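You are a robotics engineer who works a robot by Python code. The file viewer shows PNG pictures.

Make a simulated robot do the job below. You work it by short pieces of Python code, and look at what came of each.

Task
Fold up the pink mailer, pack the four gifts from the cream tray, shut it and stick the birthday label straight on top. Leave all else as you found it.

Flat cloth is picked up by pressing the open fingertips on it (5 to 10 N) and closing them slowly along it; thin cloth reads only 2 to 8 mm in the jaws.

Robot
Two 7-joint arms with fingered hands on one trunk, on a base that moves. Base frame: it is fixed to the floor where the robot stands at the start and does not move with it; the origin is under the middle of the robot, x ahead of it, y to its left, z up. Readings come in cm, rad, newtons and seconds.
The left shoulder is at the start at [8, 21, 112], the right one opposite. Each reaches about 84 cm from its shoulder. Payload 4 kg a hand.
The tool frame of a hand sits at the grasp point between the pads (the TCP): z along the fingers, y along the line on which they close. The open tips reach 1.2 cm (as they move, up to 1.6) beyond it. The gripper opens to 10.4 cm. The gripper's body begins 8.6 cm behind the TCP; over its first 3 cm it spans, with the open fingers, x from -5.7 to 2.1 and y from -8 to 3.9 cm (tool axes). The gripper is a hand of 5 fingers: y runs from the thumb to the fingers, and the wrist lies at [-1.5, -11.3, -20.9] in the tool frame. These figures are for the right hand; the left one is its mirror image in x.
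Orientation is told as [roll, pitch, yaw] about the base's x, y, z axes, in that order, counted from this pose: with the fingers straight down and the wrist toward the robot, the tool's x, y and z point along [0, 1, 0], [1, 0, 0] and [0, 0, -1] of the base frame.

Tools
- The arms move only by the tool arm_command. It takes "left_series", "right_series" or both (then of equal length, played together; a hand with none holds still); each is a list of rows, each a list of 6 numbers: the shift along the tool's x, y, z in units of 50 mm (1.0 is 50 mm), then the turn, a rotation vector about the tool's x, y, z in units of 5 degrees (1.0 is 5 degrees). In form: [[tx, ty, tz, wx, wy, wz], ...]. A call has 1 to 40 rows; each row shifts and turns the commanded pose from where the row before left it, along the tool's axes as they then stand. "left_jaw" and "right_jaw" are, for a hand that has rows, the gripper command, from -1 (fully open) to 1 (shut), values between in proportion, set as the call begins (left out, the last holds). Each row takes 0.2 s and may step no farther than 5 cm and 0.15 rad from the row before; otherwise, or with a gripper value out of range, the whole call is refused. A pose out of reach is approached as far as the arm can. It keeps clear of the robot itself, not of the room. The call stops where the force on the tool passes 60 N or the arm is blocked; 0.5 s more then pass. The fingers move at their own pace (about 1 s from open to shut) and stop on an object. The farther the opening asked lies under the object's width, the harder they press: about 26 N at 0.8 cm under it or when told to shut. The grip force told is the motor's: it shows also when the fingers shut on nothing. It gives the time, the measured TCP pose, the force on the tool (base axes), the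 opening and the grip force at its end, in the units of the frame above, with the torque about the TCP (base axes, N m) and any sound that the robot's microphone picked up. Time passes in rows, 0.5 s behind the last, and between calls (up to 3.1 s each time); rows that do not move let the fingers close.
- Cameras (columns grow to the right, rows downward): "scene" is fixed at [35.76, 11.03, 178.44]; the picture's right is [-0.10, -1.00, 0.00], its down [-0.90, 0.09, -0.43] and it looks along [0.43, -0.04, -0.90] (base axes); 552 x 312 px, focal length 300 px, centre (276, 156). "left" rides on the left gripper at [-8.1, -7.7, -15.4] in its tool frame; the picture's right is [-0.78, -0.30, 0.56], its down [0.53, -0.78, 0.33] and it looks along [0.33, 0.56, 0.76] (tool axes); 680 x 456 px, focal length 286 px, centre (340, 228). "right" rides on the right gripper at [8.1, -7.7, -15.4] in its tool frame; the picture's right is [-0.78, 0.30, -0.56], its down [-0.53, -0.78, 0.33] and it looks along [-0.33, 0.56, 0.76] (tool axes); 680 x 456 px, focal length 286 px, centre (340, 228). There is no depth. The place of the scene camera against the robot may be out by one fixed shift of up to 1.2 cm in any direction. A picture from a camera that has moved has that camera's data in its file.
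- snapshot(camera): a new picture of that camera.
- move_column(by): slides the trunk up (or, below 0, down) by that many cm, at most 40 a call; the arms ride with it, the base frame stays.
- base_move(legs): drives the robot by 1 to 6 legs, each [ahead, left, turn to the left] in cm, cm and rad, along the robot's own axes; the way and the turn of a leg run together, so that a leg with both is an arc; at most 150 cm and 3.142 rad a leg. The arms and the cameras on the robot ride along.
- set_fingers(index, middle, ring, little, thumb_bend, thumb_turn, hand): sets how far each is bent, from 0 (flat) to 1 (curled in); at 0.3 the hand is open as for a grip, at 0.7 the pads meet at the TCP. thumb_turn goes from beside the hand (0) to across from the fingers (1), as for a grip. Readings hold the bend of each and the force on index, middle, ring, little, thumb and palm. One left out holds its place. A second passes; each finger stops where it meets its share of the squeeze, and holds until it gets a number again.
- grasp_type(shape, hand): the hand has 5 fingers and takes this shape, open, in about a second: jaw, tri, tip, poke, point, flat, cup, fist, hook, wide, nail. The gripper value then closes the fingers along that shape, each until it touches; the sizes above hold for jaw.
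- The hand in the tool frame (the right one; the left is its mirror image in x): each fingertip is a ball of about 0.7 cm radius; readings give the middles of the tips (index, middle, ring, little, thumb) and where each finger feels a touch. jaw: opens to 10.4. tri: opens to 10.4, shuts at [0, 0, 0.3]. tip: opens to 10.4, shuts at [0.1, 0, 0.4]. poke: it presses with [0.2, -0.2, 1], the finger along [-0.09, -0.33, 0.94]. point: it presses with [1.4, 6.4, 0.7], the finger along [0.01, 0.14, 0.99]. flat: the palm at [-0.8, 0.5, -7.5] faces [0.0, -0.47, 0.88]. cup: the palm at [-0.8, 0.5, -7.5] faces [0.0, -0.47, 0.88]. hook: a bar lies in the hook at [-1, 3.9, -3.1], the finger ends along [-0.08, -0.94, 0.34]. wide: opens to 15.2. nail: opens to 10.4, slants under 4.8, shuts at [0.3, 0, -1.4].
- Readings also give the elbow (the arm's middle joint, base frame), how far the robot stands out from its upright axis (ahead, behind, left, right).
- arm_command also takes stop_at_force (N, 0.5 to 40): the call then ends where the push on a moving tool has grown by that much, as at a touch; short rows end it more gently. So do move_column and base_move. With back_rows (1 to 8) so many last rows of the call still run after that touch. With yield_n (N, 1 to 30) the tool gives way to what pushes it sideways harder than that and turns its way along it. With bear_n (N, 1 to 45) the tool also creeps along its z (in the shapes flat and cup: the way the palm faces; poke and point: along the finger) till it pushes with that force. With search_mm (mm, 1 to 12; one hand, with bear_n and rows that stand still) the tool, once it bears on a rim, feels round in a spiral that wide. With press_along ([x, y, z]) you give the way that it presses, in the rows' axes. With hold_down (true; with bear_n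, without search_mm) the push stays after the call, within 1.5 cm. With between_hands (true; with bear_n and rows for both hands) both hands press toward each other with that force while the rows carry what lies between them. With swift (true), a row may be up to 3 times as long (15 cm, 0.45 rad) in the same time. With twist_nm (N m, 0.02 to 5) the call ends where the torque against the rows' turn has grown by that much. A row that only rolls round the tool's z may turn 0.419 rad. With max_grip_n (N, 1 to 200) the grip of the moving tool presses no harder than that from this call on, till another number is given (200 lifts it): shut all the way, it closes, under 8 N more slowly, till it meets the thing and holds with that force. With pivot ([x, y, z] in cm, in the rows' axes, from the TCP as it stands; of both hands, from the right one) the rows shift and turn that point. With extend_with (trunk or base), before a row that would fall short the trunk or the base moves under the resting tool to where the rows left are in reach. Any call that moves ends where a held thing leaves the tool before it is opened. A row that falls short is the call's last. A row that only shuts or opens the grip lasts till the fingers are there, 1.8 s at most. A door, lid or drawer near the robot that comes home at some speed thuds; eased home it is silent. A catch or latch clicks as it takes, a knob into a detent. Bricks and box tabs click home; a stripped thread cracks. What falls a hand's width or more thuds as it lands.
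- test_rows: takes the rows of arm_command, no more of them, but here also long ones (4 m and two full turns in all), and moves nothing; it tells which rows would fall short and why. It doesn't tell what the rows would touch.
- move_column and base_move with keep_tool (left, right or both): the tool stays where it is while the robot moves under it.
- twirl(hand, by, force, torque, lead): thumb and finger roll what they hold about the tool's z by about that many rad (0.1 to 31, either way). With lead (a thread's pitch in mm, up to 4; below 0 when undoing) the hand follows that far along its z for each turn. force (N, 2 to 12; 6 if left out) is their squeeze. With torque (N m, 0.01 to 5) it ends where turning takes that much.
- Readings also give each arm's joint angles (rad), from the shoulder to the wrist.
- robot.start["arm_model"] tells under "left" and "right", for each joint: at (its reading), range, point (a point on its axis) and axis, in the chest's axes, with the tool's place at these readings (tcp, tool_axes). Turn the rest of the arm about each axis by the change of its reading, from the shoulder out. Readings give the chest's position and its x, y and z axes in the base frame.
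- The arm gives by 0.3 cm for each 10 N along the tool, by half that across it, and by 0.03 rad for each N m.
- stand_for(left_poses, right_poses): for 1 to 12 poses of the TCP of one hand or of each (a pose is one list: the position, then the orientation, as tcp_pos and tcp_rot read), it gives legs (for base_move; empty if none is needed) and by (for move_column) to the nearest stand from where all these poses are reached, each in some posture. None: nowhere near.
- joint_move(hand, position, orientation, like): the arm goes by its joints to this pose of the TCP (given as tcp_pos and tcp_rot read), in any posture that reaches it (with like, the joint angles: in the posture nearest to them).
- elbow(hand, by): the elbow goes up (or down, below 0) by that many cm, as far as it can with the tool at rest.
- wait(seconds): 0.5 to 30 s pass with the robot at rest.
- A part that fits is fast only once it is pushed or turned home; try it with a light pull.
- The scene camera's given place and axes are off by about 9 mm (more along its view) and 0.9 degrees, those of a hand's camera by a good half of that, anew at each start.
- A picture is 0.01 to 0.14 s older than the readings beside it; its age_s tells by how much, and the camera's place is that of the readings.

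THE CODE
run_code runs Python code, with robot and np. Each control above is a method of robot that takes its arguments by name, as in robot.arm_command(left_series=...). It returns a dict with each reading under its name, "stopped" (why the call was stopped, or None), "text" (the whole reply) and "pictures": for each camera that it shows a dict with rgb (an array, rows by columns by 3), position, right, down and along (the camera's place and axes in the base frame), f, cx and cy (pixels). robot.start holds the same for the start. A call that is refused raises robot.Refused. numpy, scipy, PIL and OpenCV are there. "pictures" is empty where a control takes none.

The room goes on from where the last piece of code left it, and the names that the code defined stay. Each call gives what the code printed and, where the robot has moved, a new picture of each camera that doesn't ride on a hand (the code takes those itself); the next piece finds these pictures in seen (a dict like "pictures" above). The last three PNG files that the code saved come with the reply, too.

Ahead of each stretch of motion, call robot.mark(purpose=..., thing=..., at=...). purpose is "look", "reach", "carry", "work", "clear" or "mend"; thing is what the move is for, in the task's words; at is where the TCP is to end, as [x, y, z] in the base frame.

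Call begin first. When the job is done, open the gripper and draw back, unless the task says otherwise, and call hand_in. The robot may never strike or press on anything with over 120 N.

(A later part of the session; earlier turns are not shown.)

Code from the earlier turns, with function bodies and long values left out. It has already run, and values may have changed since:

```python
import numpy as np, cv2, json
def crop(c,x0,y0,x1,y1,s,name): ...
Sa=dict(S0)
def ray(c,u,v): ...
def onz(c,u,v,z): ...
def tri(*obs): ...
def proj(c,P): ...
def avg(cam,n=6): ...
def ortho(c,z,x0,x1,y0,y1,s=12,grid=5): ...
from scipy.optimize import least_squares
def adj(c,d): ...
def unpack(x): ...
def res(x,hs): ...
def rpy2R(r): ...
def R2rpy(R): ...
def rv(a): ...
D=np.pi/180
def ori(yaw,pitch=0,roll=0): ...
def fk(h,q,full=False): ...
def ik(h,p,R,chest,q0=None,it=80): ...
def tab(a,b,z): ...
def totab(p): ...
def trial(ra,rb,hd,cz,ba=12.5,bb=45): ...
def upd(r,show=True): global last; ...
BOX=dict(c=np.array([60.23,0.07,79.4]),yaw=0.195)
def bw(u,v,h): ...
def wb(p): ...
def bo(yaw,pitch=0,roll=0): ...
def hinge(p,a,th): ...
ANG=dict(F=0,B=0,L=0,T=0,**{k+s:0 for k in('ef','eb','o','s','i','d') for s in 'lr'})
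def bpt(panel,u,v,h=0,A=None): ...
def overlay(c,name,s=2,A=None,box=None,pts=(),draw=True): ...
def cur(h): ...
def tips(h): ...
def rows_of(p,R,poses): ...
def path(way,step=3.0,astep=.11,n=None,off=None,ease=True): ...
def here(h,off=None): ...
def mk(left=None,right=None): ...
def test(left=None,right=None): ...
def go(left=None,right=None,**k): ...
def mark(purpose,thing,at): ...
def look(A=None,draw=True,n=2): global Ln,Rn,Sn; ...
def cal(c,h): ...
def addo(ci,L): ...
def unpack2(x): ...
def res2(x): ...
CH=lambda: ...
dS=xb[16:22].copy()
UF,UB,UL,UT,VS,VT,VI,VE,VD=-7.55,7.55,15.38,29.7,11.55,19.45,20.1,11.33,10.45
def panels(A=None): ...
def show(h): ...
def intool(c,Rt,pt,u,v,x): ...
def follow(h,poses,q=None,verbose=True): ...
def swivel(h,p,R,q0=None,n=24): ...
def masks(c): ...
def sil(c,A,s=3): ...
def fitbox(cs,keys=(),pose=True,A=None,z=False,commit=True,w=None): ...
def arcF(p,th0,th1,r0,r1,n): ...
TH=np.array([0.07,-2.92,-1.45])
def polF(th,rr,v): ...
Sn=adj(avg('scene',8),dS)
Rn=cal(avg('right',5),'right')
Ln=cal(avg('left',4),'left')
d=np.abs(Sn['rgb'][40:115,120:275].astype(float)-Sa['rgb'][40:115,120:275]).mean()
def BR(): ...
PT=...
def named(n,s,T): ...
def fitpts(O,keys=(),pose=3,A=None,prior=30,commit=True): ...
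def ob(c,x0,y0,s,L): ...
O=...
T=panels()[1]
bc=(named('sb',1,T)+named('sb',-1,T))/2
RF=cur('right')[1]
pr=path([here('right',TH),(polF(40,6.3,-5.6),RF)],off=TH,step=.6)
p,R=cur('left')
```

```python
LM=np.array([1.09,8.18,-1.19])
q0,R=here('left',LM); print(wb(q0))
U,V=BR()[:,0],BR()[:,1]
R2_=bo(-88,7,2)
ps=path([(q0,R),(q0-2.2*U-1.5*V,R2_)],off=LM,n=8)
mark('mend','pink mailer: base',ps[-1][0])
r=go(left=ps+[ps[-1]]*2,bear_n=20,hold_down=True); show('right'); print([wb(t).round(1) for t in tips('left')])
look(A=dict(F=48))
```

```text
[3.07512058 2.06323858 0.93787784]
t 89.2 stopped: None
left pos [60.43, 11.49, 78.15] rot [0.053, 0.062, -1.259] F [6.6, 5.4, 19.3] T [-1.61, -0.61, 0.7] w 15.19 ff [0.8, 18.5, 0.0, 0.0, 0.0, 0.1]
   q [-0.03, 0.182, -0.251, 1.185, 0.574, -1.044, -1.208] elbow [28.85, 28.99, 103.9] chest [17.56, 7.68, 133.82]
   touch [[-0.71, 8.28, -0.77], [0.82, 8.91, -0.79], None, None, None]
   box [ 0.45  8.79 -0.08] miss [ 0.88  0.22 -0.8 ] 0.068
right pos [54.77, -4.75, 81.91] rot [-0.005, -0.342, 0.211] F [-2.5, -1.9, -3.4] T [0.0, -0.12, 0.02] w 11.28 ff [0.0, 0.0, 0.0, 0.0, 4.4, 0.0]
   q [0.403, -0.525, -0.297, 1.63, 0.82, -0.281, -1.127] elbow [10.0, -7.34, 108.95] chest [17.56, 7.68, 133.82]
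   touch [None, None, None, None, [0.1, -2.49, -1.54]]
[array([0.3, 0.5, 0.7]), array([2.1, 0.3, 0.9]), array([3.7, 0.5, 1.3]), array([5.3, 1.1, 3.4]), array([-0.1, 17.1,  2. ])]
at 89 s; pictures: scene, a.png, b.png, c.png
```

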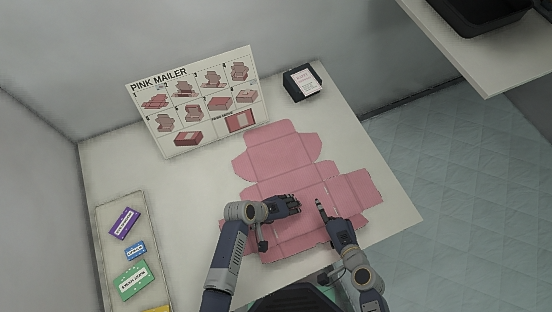

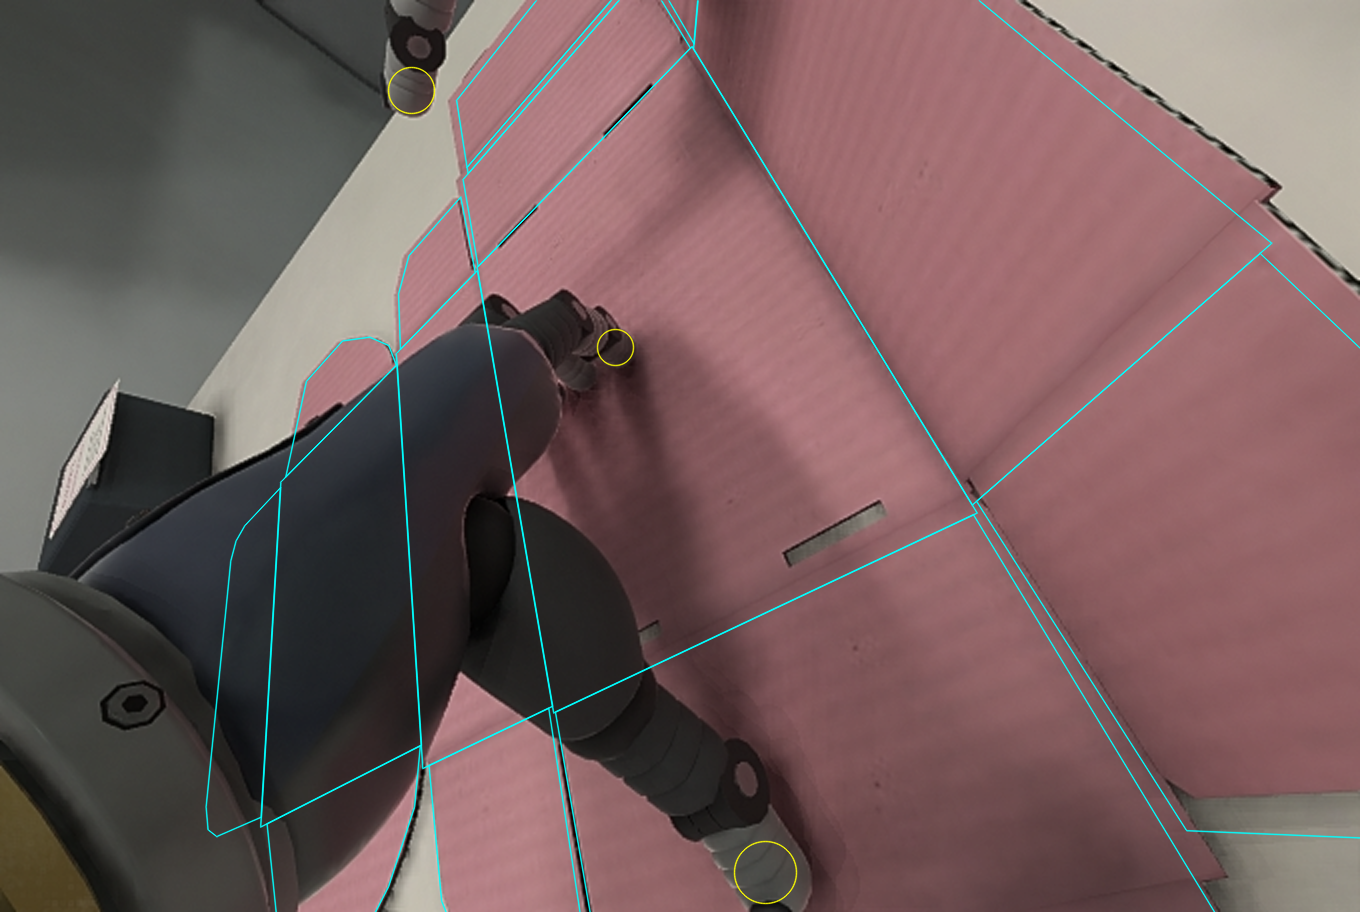

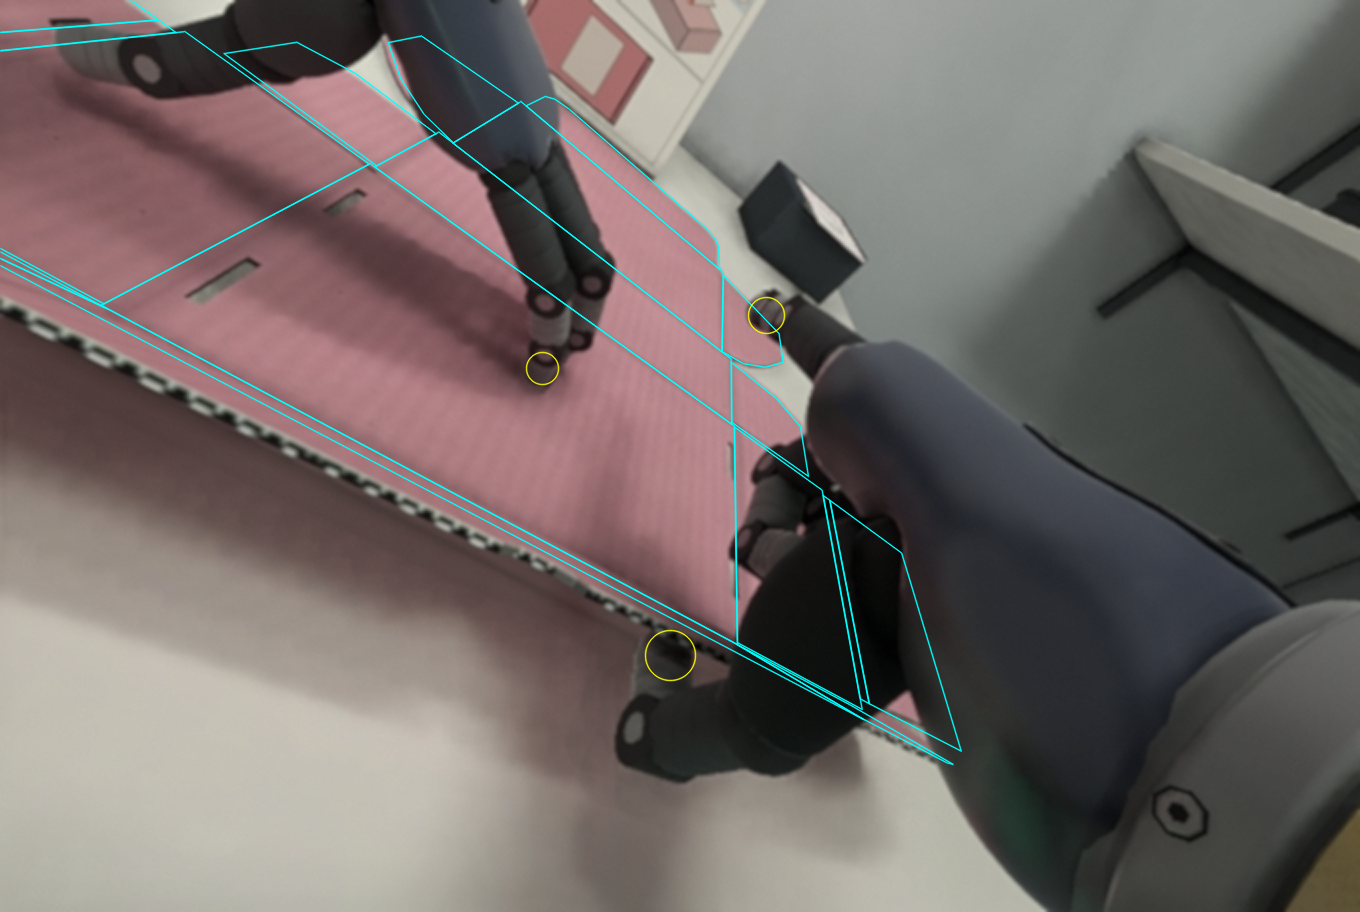

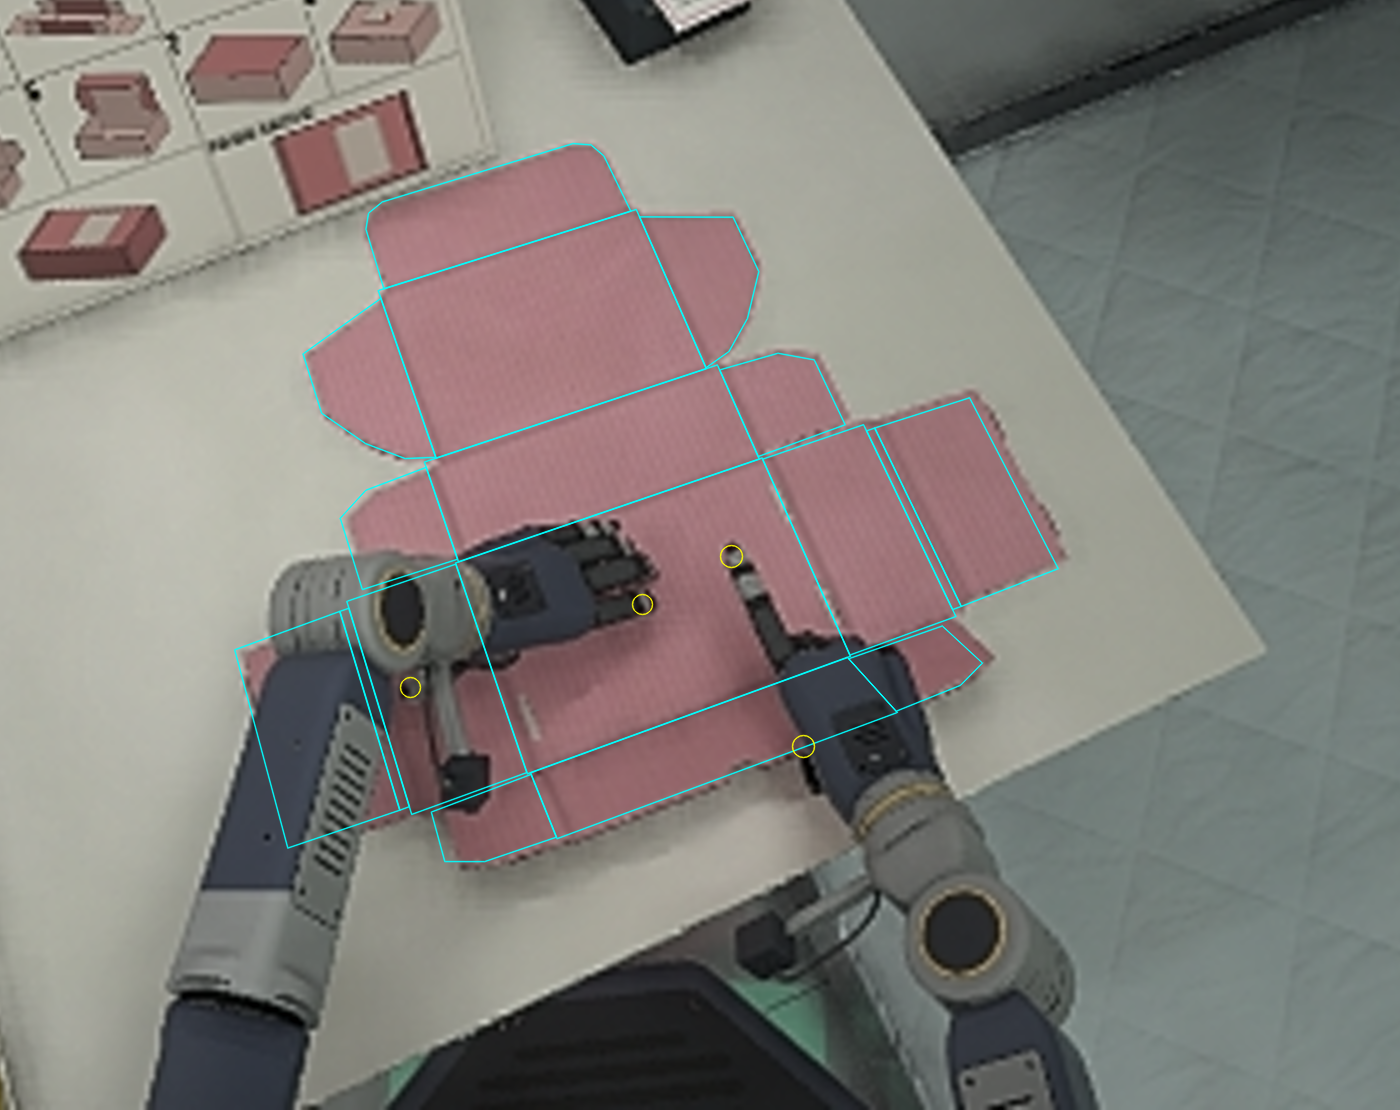

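```python
BOX['c'][:2]+=[0.1,-0.3]; BOX['yaw']=.255
t=wb(tips('right')[4]); print(t, np.hypot(t[0]-UF,t[2]), np.degrees(np.arctan2(t[2],UF-t[0])))
way=[here('right',TH)]+[(polF(th,rr,t[1]),RF) for th,rr in[(52,6.2),(65,6.2),(80,6.2),(95,6.2),(108,6.2)]]
pr=path(way,off=TH,step=.8)
mark('work','pink mailer: front wall',pr[-1][0])
r=go(right=pr); show('left')
look(A=dict(F=115))
```

```text
[-12.46792574  -4.94181458   3.98102191] 6.327284492540272 38.98989560422394
t 92.0 stopped: None
right pos [61.11, -2.88, 83.88] rot [-0.004, -0.34, 0.207] F [-4.1, -1.1, 0.0] T [-0.05, 0.03, -0.03] w 11.29 ff [0.0, 0.0, 0.0, 0.0, 3.5, 0.0]
   q [0.768, -0.403, -0.651, 1.587, 0.428, -0.38, -0.81] elbow [15.34, -5.01, 106.68] chest [17.52, 7.66, 133.82]
   touch [None, None, None, None, [-0.14, -2.47, -0.58]]
   box [-2.48 -4.98  5.65] miss [-0.12  0.16  0.14] 0.005
left pos [60.44, 11.28, 78.01] rot [0.05, 0.064, -1.259] F [7.4, 2.2, 21.9] T [-1.82, -0.7, 0.64] w 15.2 ff [0.1, 22.0, 0.0, 0.0, 0.1, 0.0]
   q [-0.033, 0.185, -0.251, 1.183, 0.576, -1.045, -1.203] elbow [29.15, 29.01, 103.97] chest [17.52, 7.66, 133.82]
   touch [None, [0.57, 8.78, -0.7], None, None, None]
at 92 s; pictures: scene, a.png, b.png, c.png
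```

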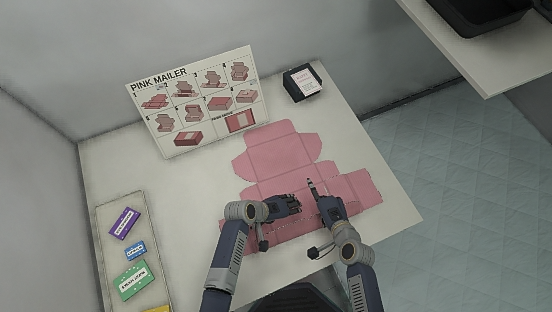

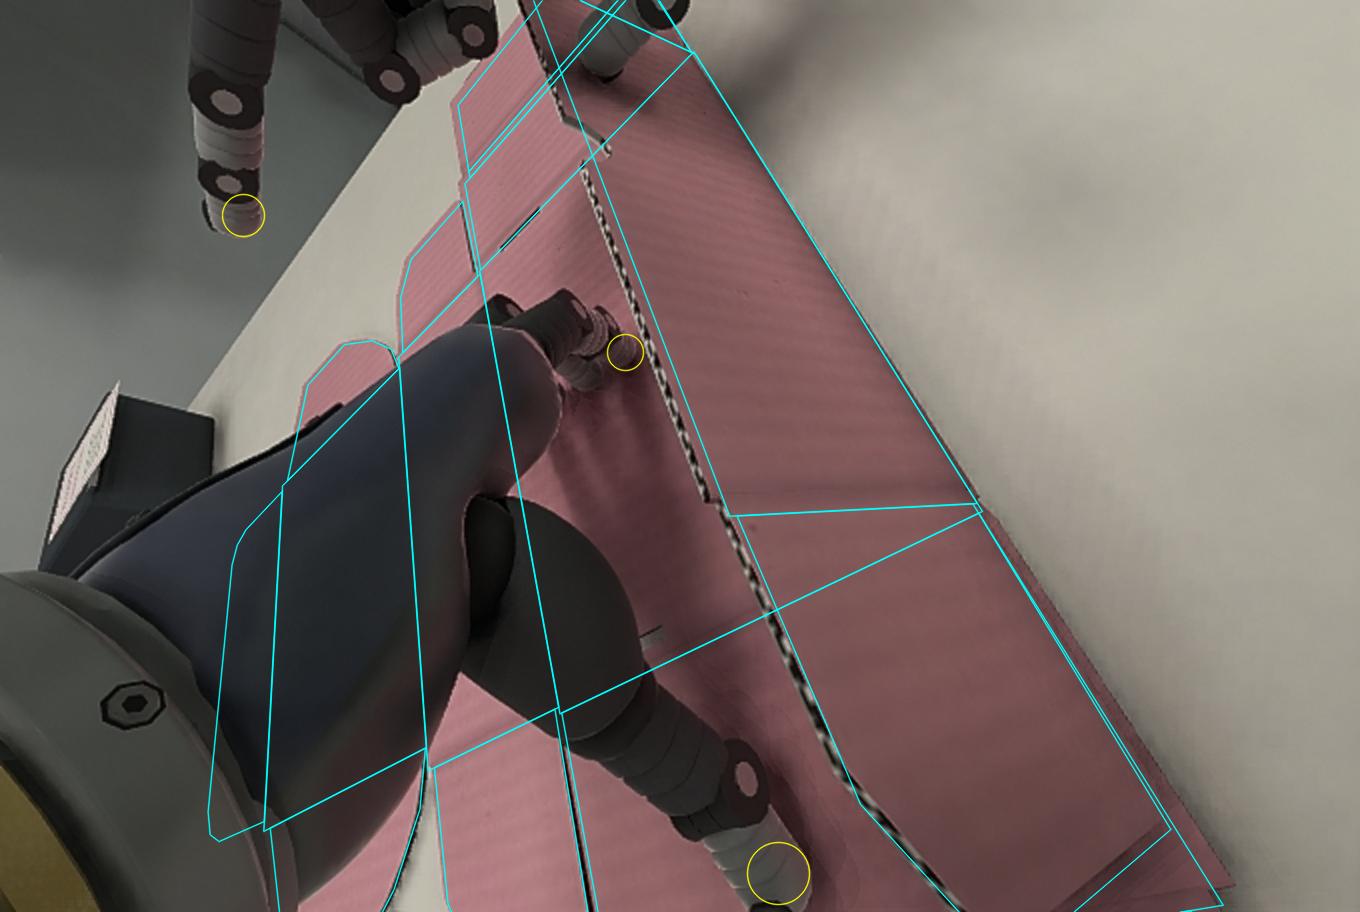

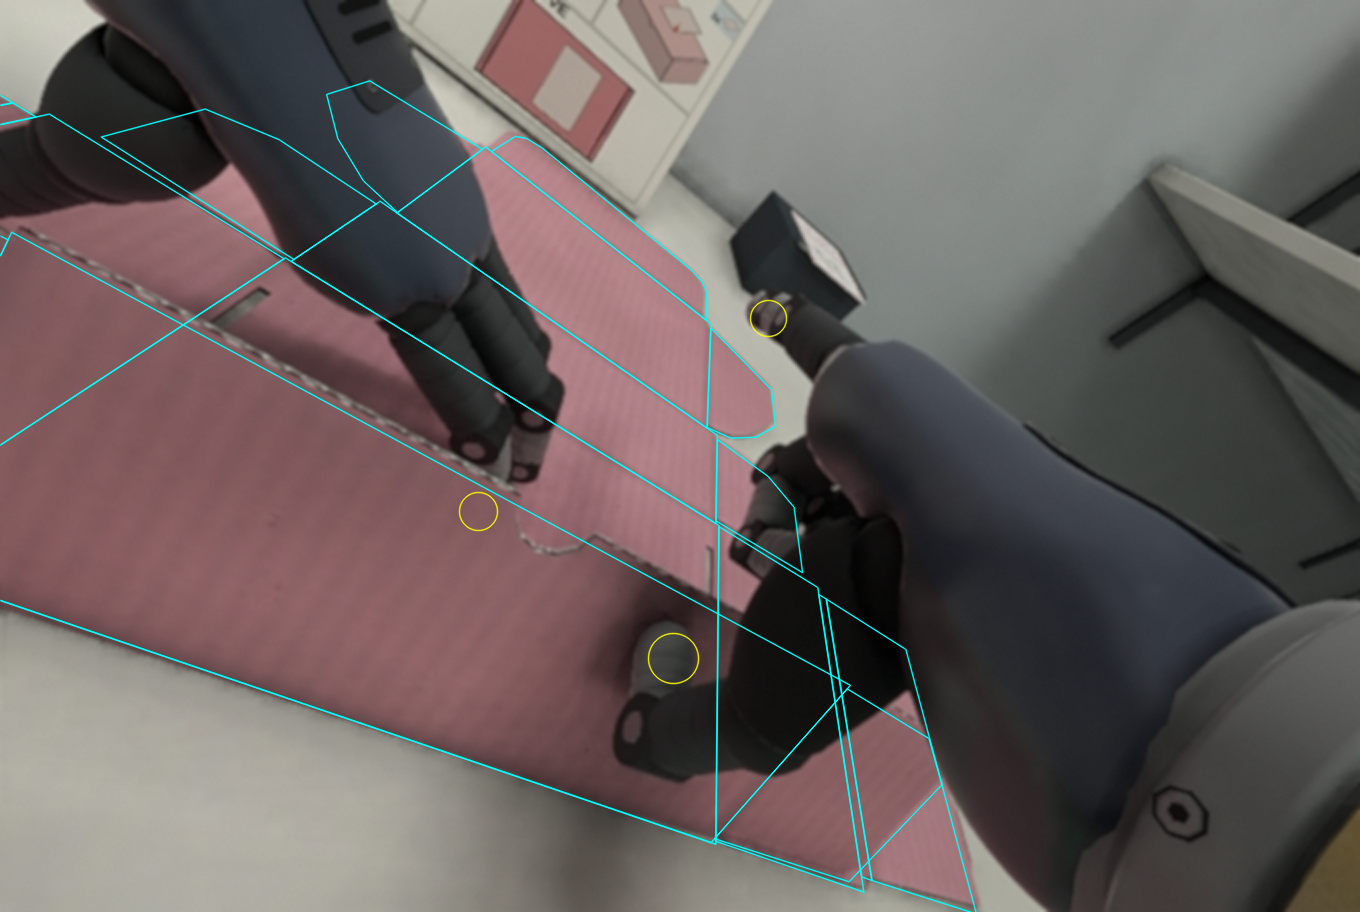

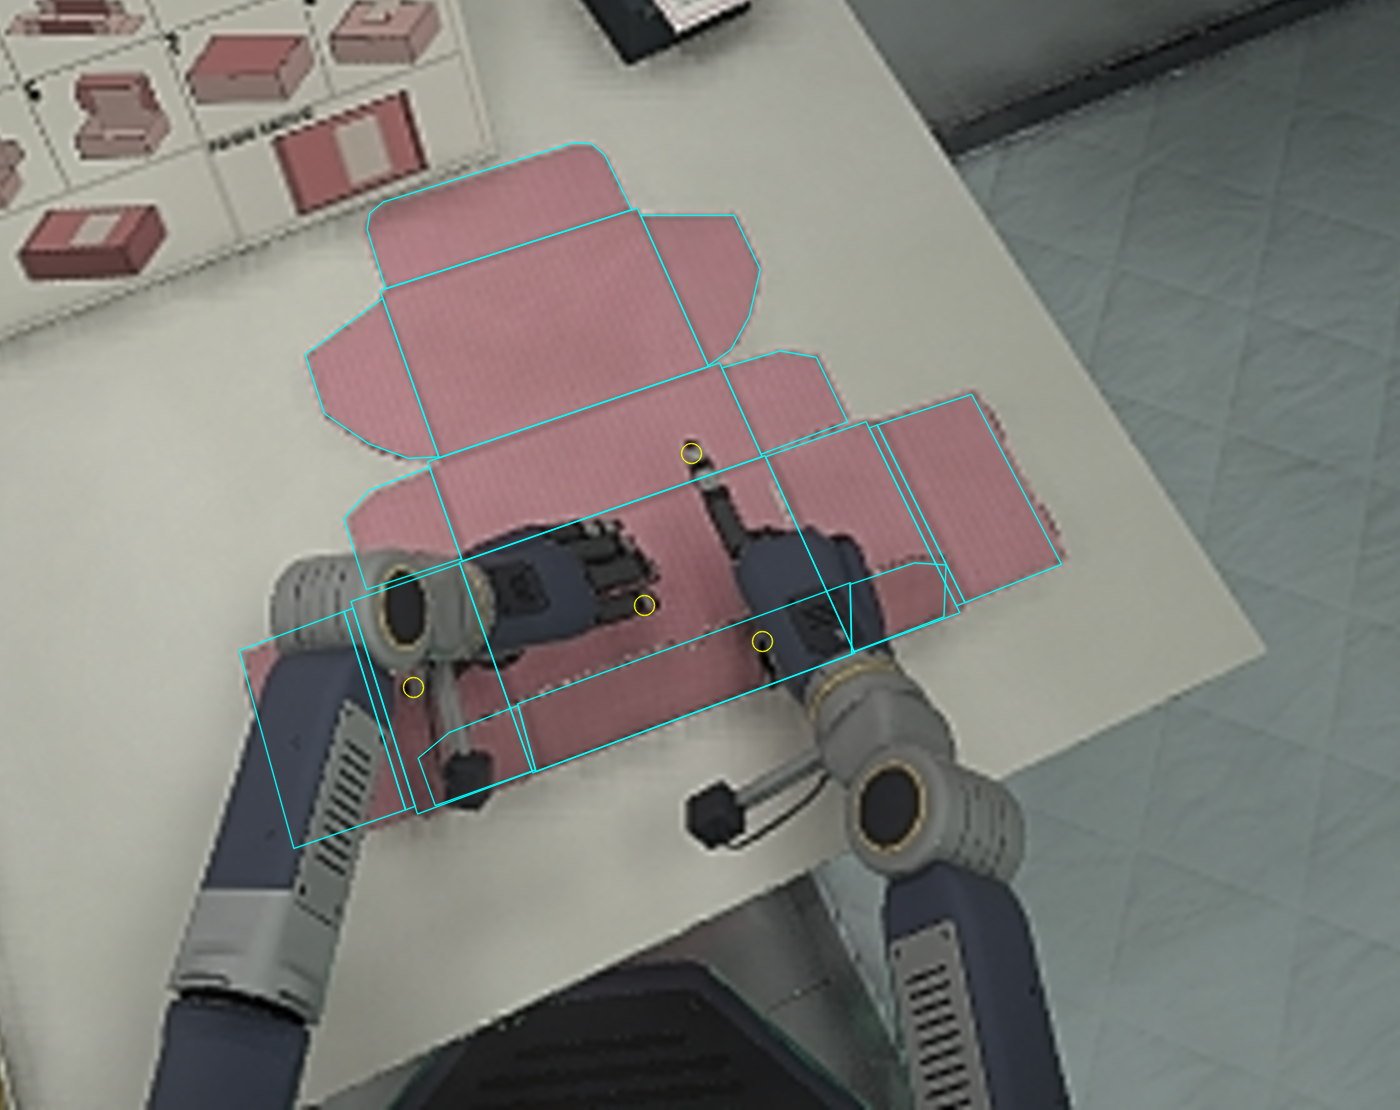

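```python
fitpts(ob(Ln,0,0,2,[('fw',1,708,500),('fn',1,584,160),('fn',-1,565,120),('fe1',1,845,785)])+ob(Rn,0,0,2,[('fn',1,518,493),('fn',-1,595,536)]),['F'],0,A=dict(F=115))
v0=wb(tips('right')[4])[1]
pr=path([here('right',TH)]+[(polF(th,6.2,v0),RF) for th in(95,80,66)],off=TH,step=1.0)
mark('clear','pink mailer: front wall',pr[-1][0])
r=go(right=pr)
look(A=dict(F=90))
```

```text
rms cm 0.30 c [62.26  2.56 78.23] yaw 0.255 tilt deg [0. 0.] {'F': '115+-1'}
  worst [('fn', 1, np.float64(0.64)), ('fw', 1, np.float64(0.46)), ('fn', -1, np.float64(0.44)), ('fe1', 1, np.float64(0.4))]
t 94.5 stopped: None
right pos [57.27, -4.12, 83.48] rot [-0.006, -0.34, 0.206] F [-2.0, -1.1, 0.2] T [0.02, -0.02, 0.01] w 11.17 ff [0.1, 0.0, 0.1, 0.1, 1.5, 0.0]
   q [0.538, -0.489, -0.414, 1.655, 0.602, -0.346, -0.949] elbow [11.61, -6.15, 108.64] chest [17.54, 7.64, 133.81]
   touch [None, None, None, None, [0.22, -2.32, -1.33]]
   box [-6.51 -5.21  5.25] miss [ 0.39 -0.17 -0.03] 0.006
at 95 s; pictures: scene, a.png, b.png, c.png
```

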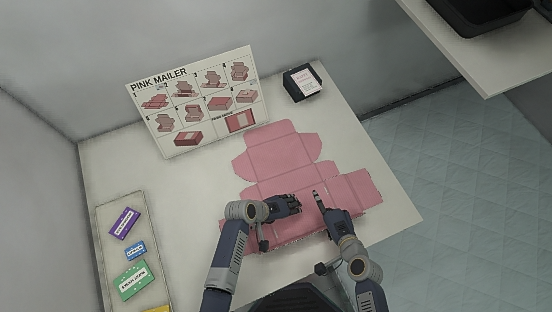

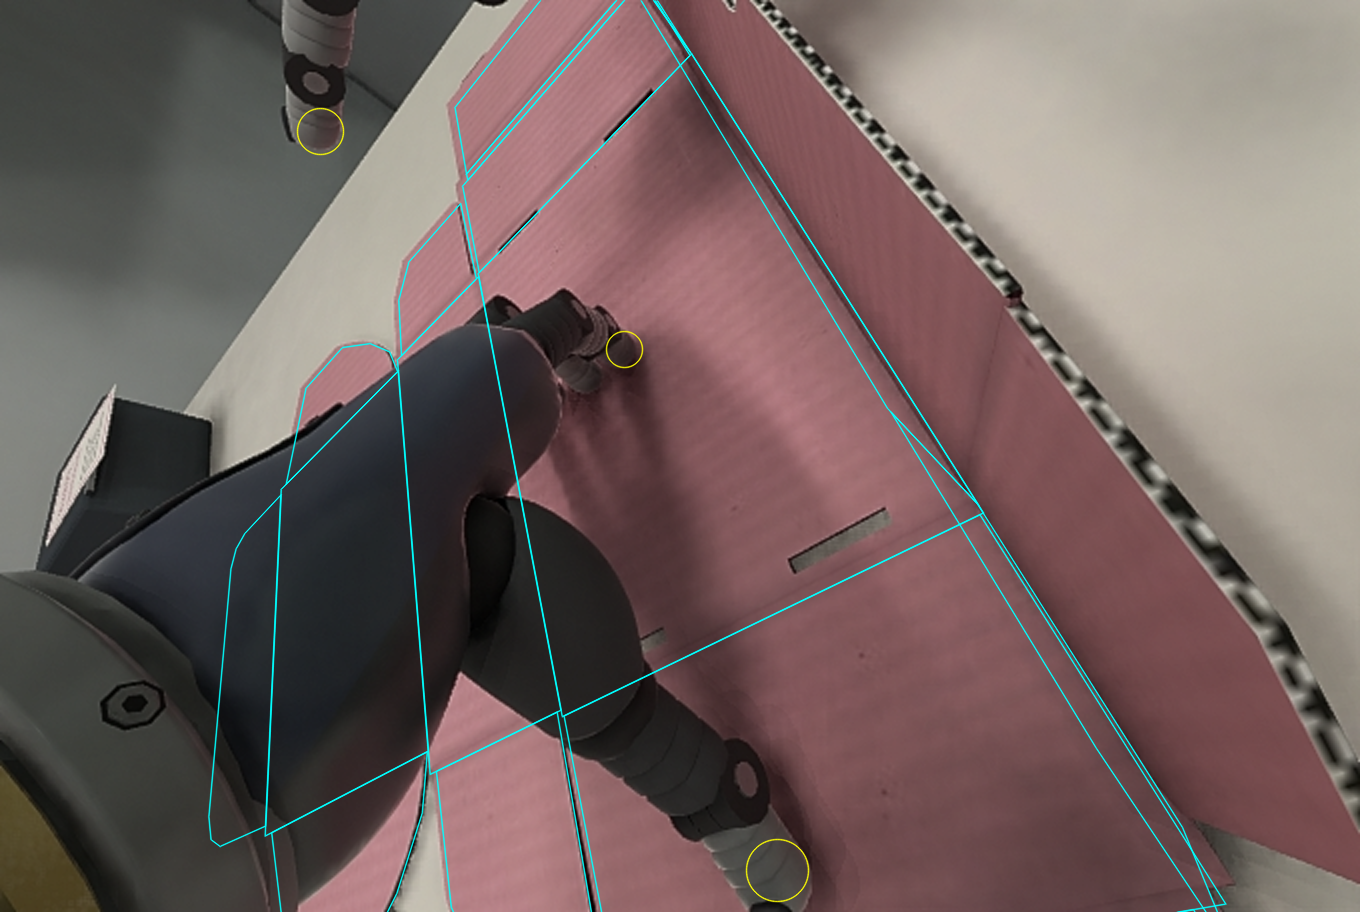

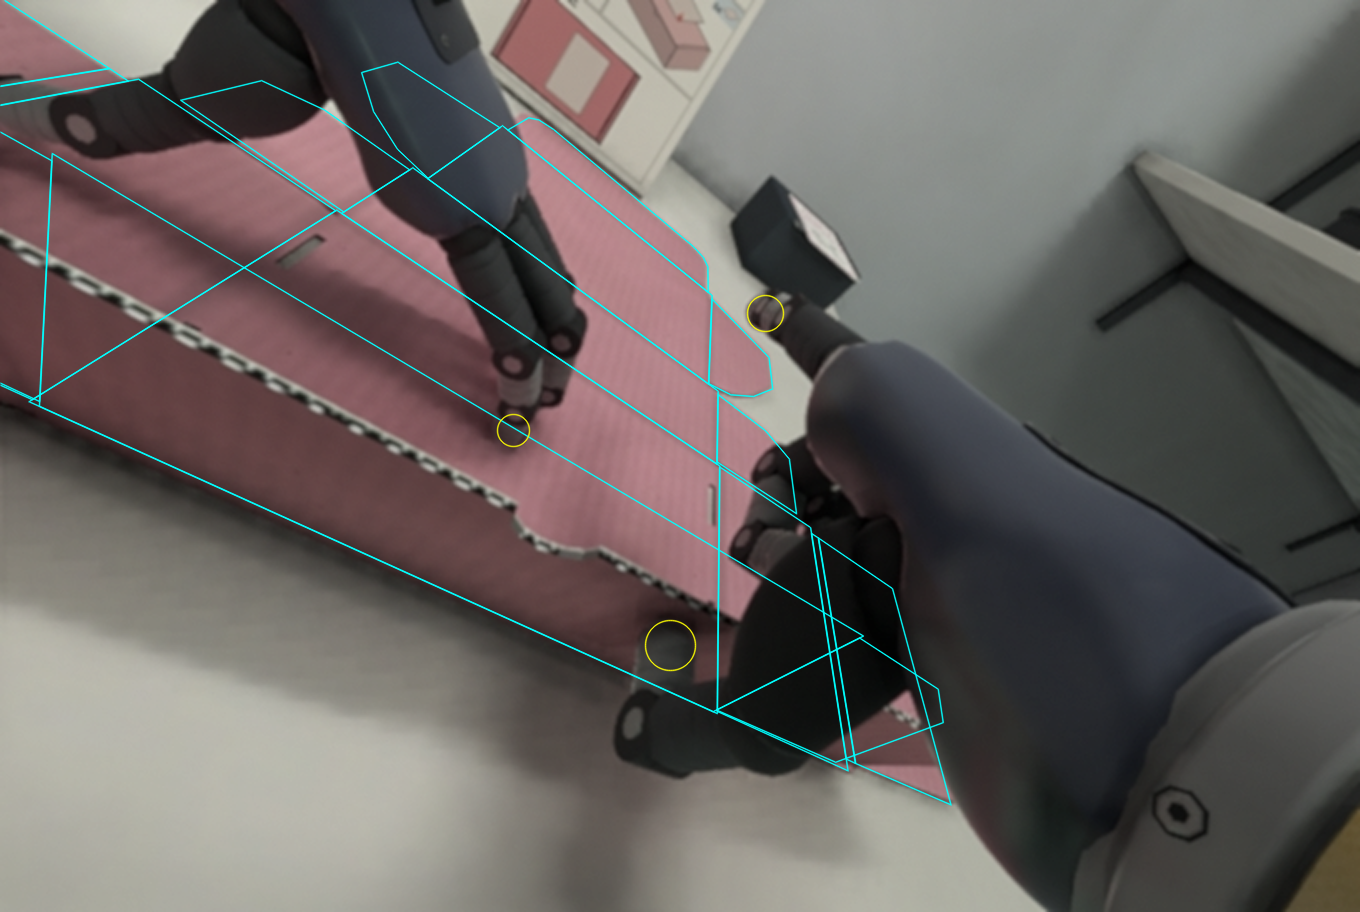

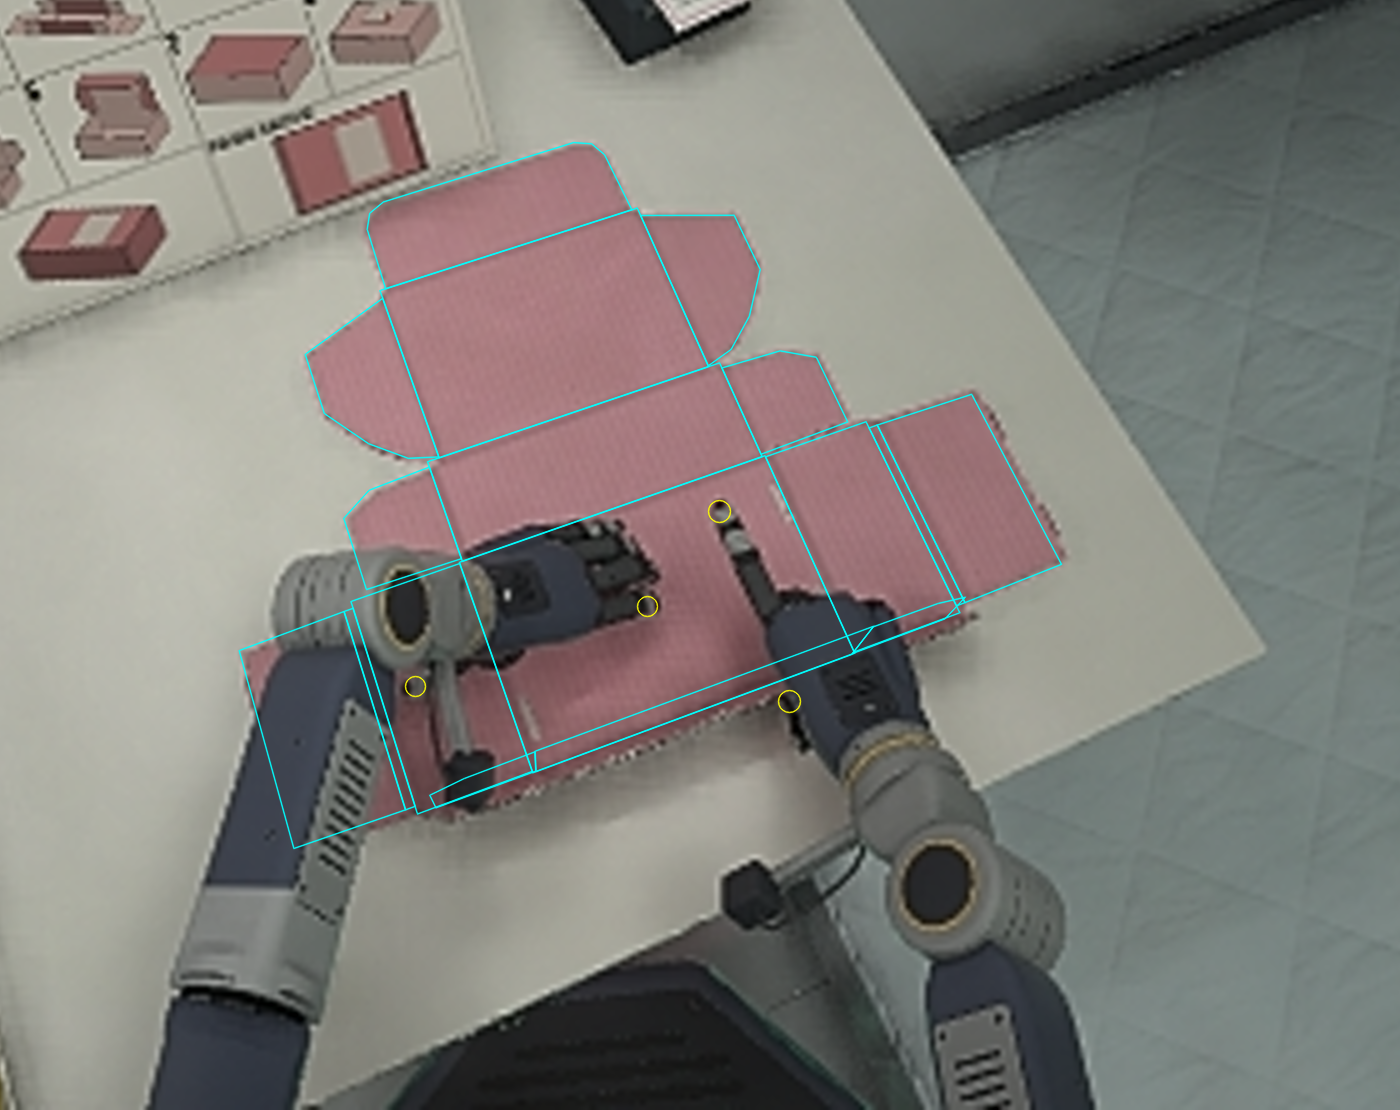

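```python
U,V=BR()[:,0],BR()[:,1]
p,R=cur('left')
ps=path([(p,R),(p+3.6*U+1.8*V,R)],step=.9)+[(p+3.2*U+1.6*V,R)]
mark('work','pink mailer: front wall',polF(162,6.1,v0))
r=go(left=ps,bear_n=15,hold_down=True); print([wb(t).round(1) for t in tips('left')])
way=[here('right',TH)]+[(polF(th,rr,v0),bo(-2,pt)) for th,rr,pt in[(80,6.2,-20),(100,6.2,-19),(120,6.2,-15),(140,6.2,-10),(152,6.2,-7),(161,6.2,-5)]]
pr=path(way,off=TH,step=1.0); test(right=pr)
r=go(right=pr); show('left')
look(A=dict(F=170))
```

```text
t 96.6 stopped: None
left pos [62.27, 13.22, 78.64] rot [0.04, 0.084, -1.303] F [-3.8, -1.0, 16.7] T [-1.35, -0.47, -0.32] w 15.1 ff [0.0, 17.5, 0.1, 0.1, 0.1, 0.1]
   q [0.003, 0.262, -0.237, 1.115, 0.597, -1.121, -1.278] elbow [31.34, 29.08, 104.58] chest [17.33, 7.61, 133.92]
   touch [None, [0.73, 8.02, -0.32], None, None, None]
   box [ 2.7  10.31  0.41] miss [-0.82 -0.26  0.47] 0.042
[array([2.2, 2. , 1.1]), array([3.7, 2.6, 0.9]), array([5.6, 1.8, 1.5]), array([7.2, 2.3, 3.6]), array([ 2.5, 18.6,  2.7])]
every row is in reach
right fingertips at the last pose, as now bent (base frame): [[73.7, 1.4, 82.2], [64.2, -2.8, 83.6], [64.2, -4.4, 84.3], [64.3, -5.5, 84.9], [61.8, -2.3, 80.2]]
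t 99.9 stopped: None
right pos [64.24, -2.0, 80.69] rot [-0.006, -0.075, 0.22] F [-22.4, -4.3, 40.7] T [-0.3, 0.82, -0.07] w 11.21 ff [0.1, 0.1, 0.0, 0.2, 46.4, 0.0]
   q [1.45, -0.185, -1.491, 1.386, -0.038, -0.67, -0.23] elbow [22.87, -8.13, 104.3] chest [16.68, 7.82, 133.75]
   touch [None, None, None, None, [-0.19, -2.35, -0.76]]
   box [ 0.77 -4.92  2.46] miss [-0.55 -0.15  1.63] 0.014
left pos [62.43, 13.49, 78.12] rot [0.046, 0.085, -1.275] F [4.4, 0.9, 13.3] T [-1.19, -0.46, 0.35] w 15.22 ff [0.3, 13.6, 0.0, 0.0, 0.0, 0.0]
   q [0.002, 0.271, -0.232, 1.087, 0.592, -1.089, -1.269] elbow [31.68, 28.93, 104.48] chest [16.68, 7.82, 133.75]
   touch [[-0.65, 8.28, -0.75], [0.78, 8.95, -0.85], None, None, None]
at 100 s; pictures: scene, a.png, b.png, c.png
```

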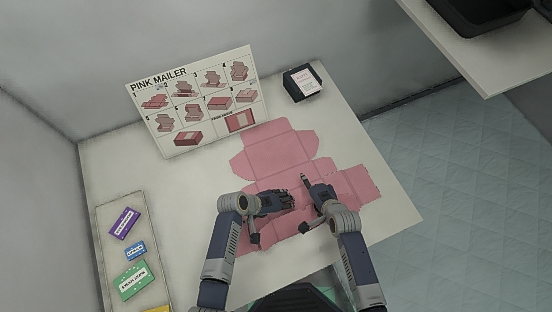

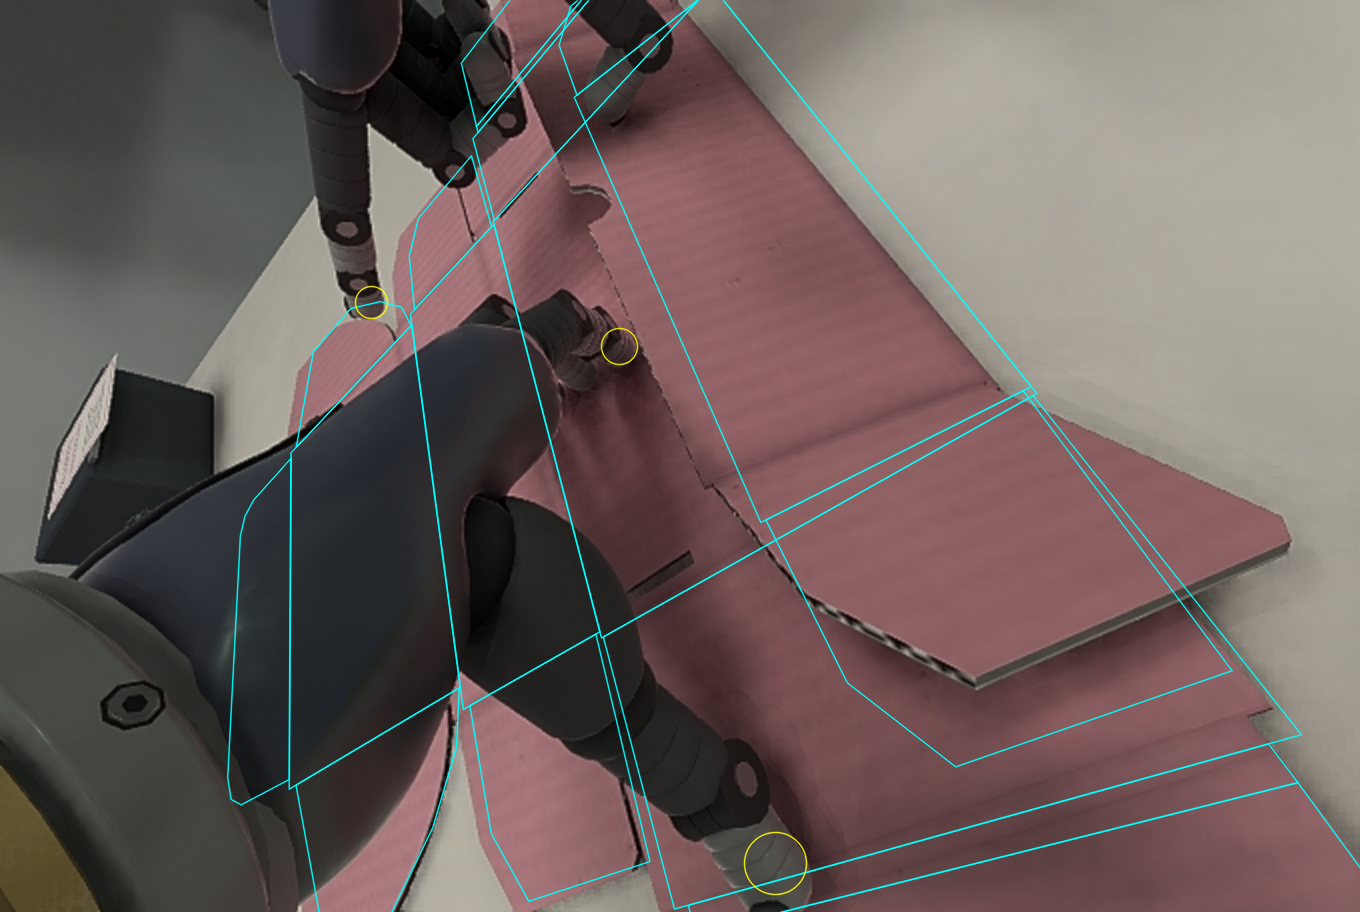

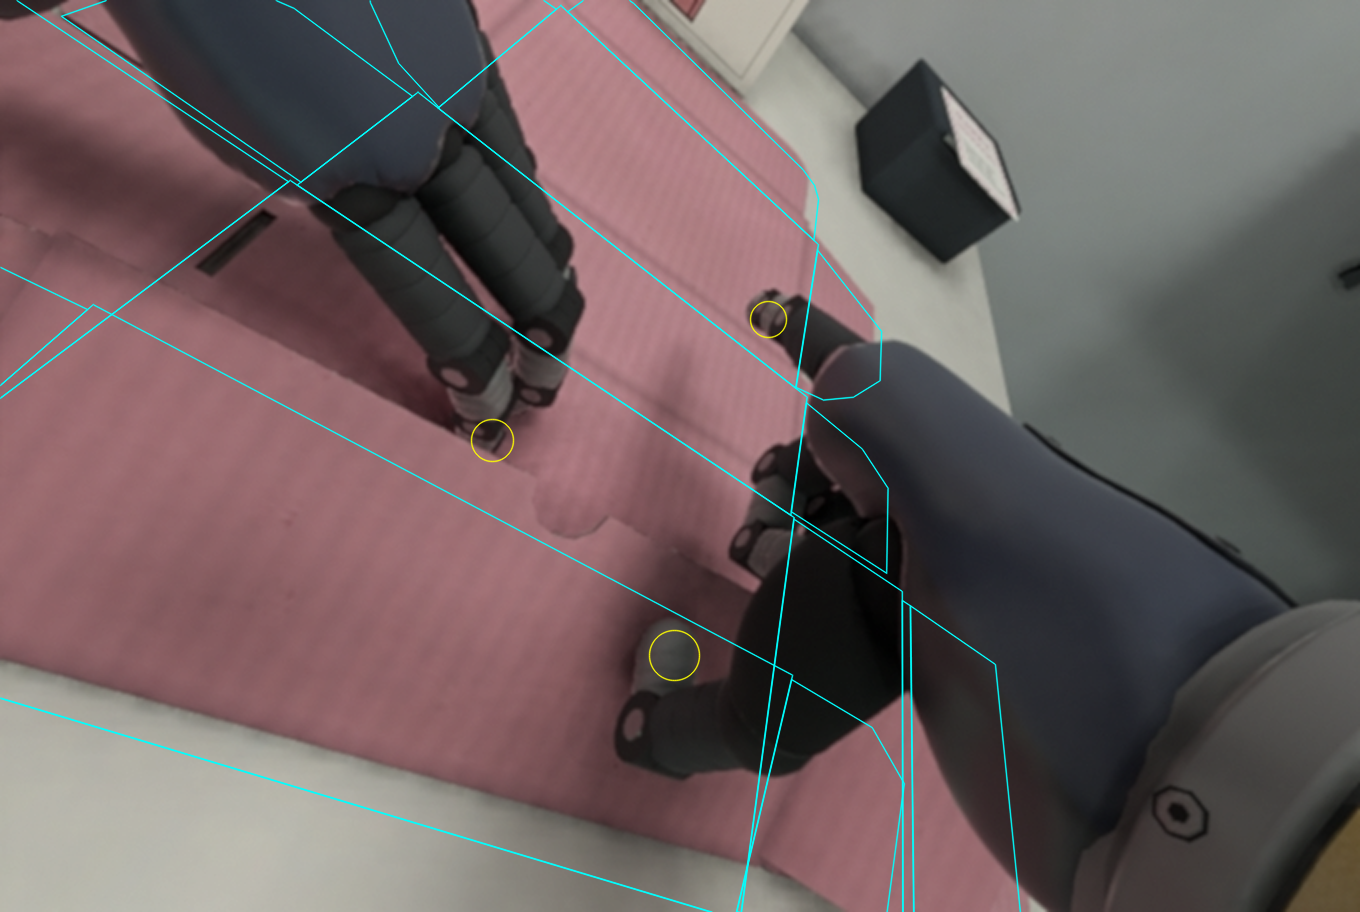

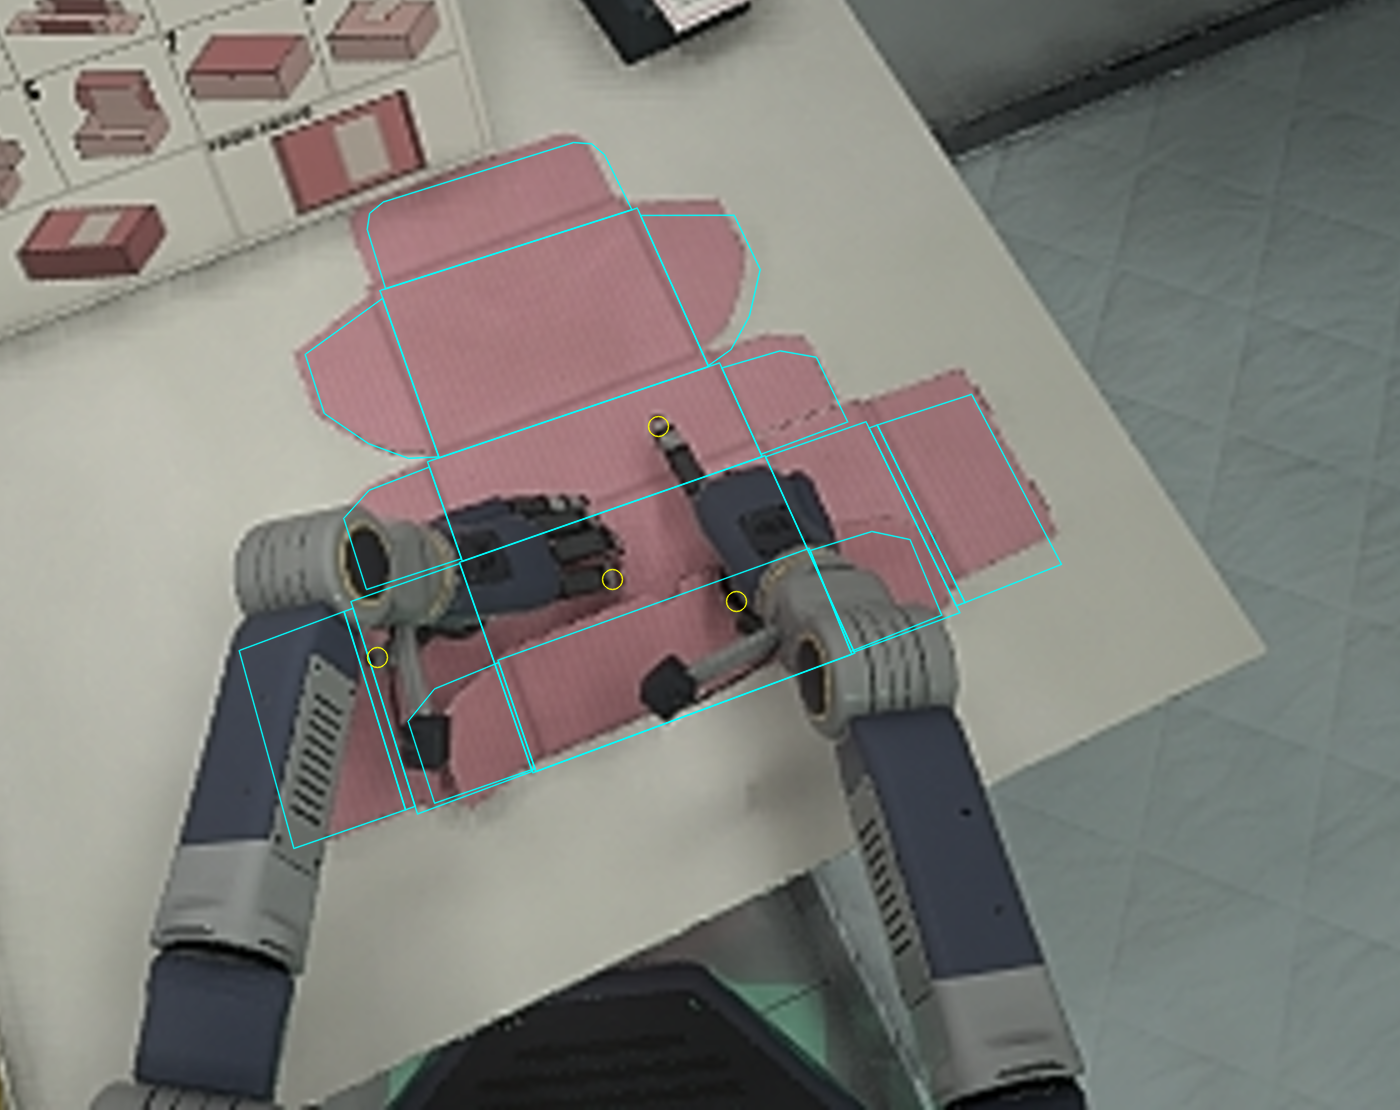

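```python
O=ob(Ln,0,0,2,[('fw',1,707,487),('fn',1,590,228),('fn',-1,570,188),('fe1',1,808,597),('fe',1,976,682),('fe0',1,1290,540),('sf',1,992,386),('tf',1,1272,709),('slb',1,655,577),('sb',-1,473,240),('notch',-1,395,338),('notch',1,452,708),('be0',1,640,862)])
O+=ob(Sn,170,90,5,[('ib',-1,962,369),('if',-1,1057,535),('dA',-1,720,200),('dA',1,295,353),('be',-1,805,337)])
fitpts(O,['F','efl','ol','or'],3,A=dict(F=150,efl=-25))
crop(Ln,330,150,680,400,4,'a.png')
v0=wb(tips('right')[4])[1]; t=wb(tips('right')[4]); print(t, np.hypot(t[0]-UF,t[2]), np.degrees(np.arctan2(t[2],UF-t[0])))
```

```text
rms cm 0.17 c [63.36  2.51 78.23] yaw 0.290 tilt deg [0. 0.] {'F': '147+-1', 'efl': '-33+-2', 'ol': '13+-10', 'or': '1+-1'}
  worst [('be0', 1, np.float64(0.53)), ('fn', -1, np.float64(0.37)), ('notch', 1, np.float64(0.35)), ('fn', 1, np.float64(0.34))]
[-3.55257353 -4.24024601  3.69889532] 5.446213821613775 137.22132141570603
at 100 s; pictures: a.png
```

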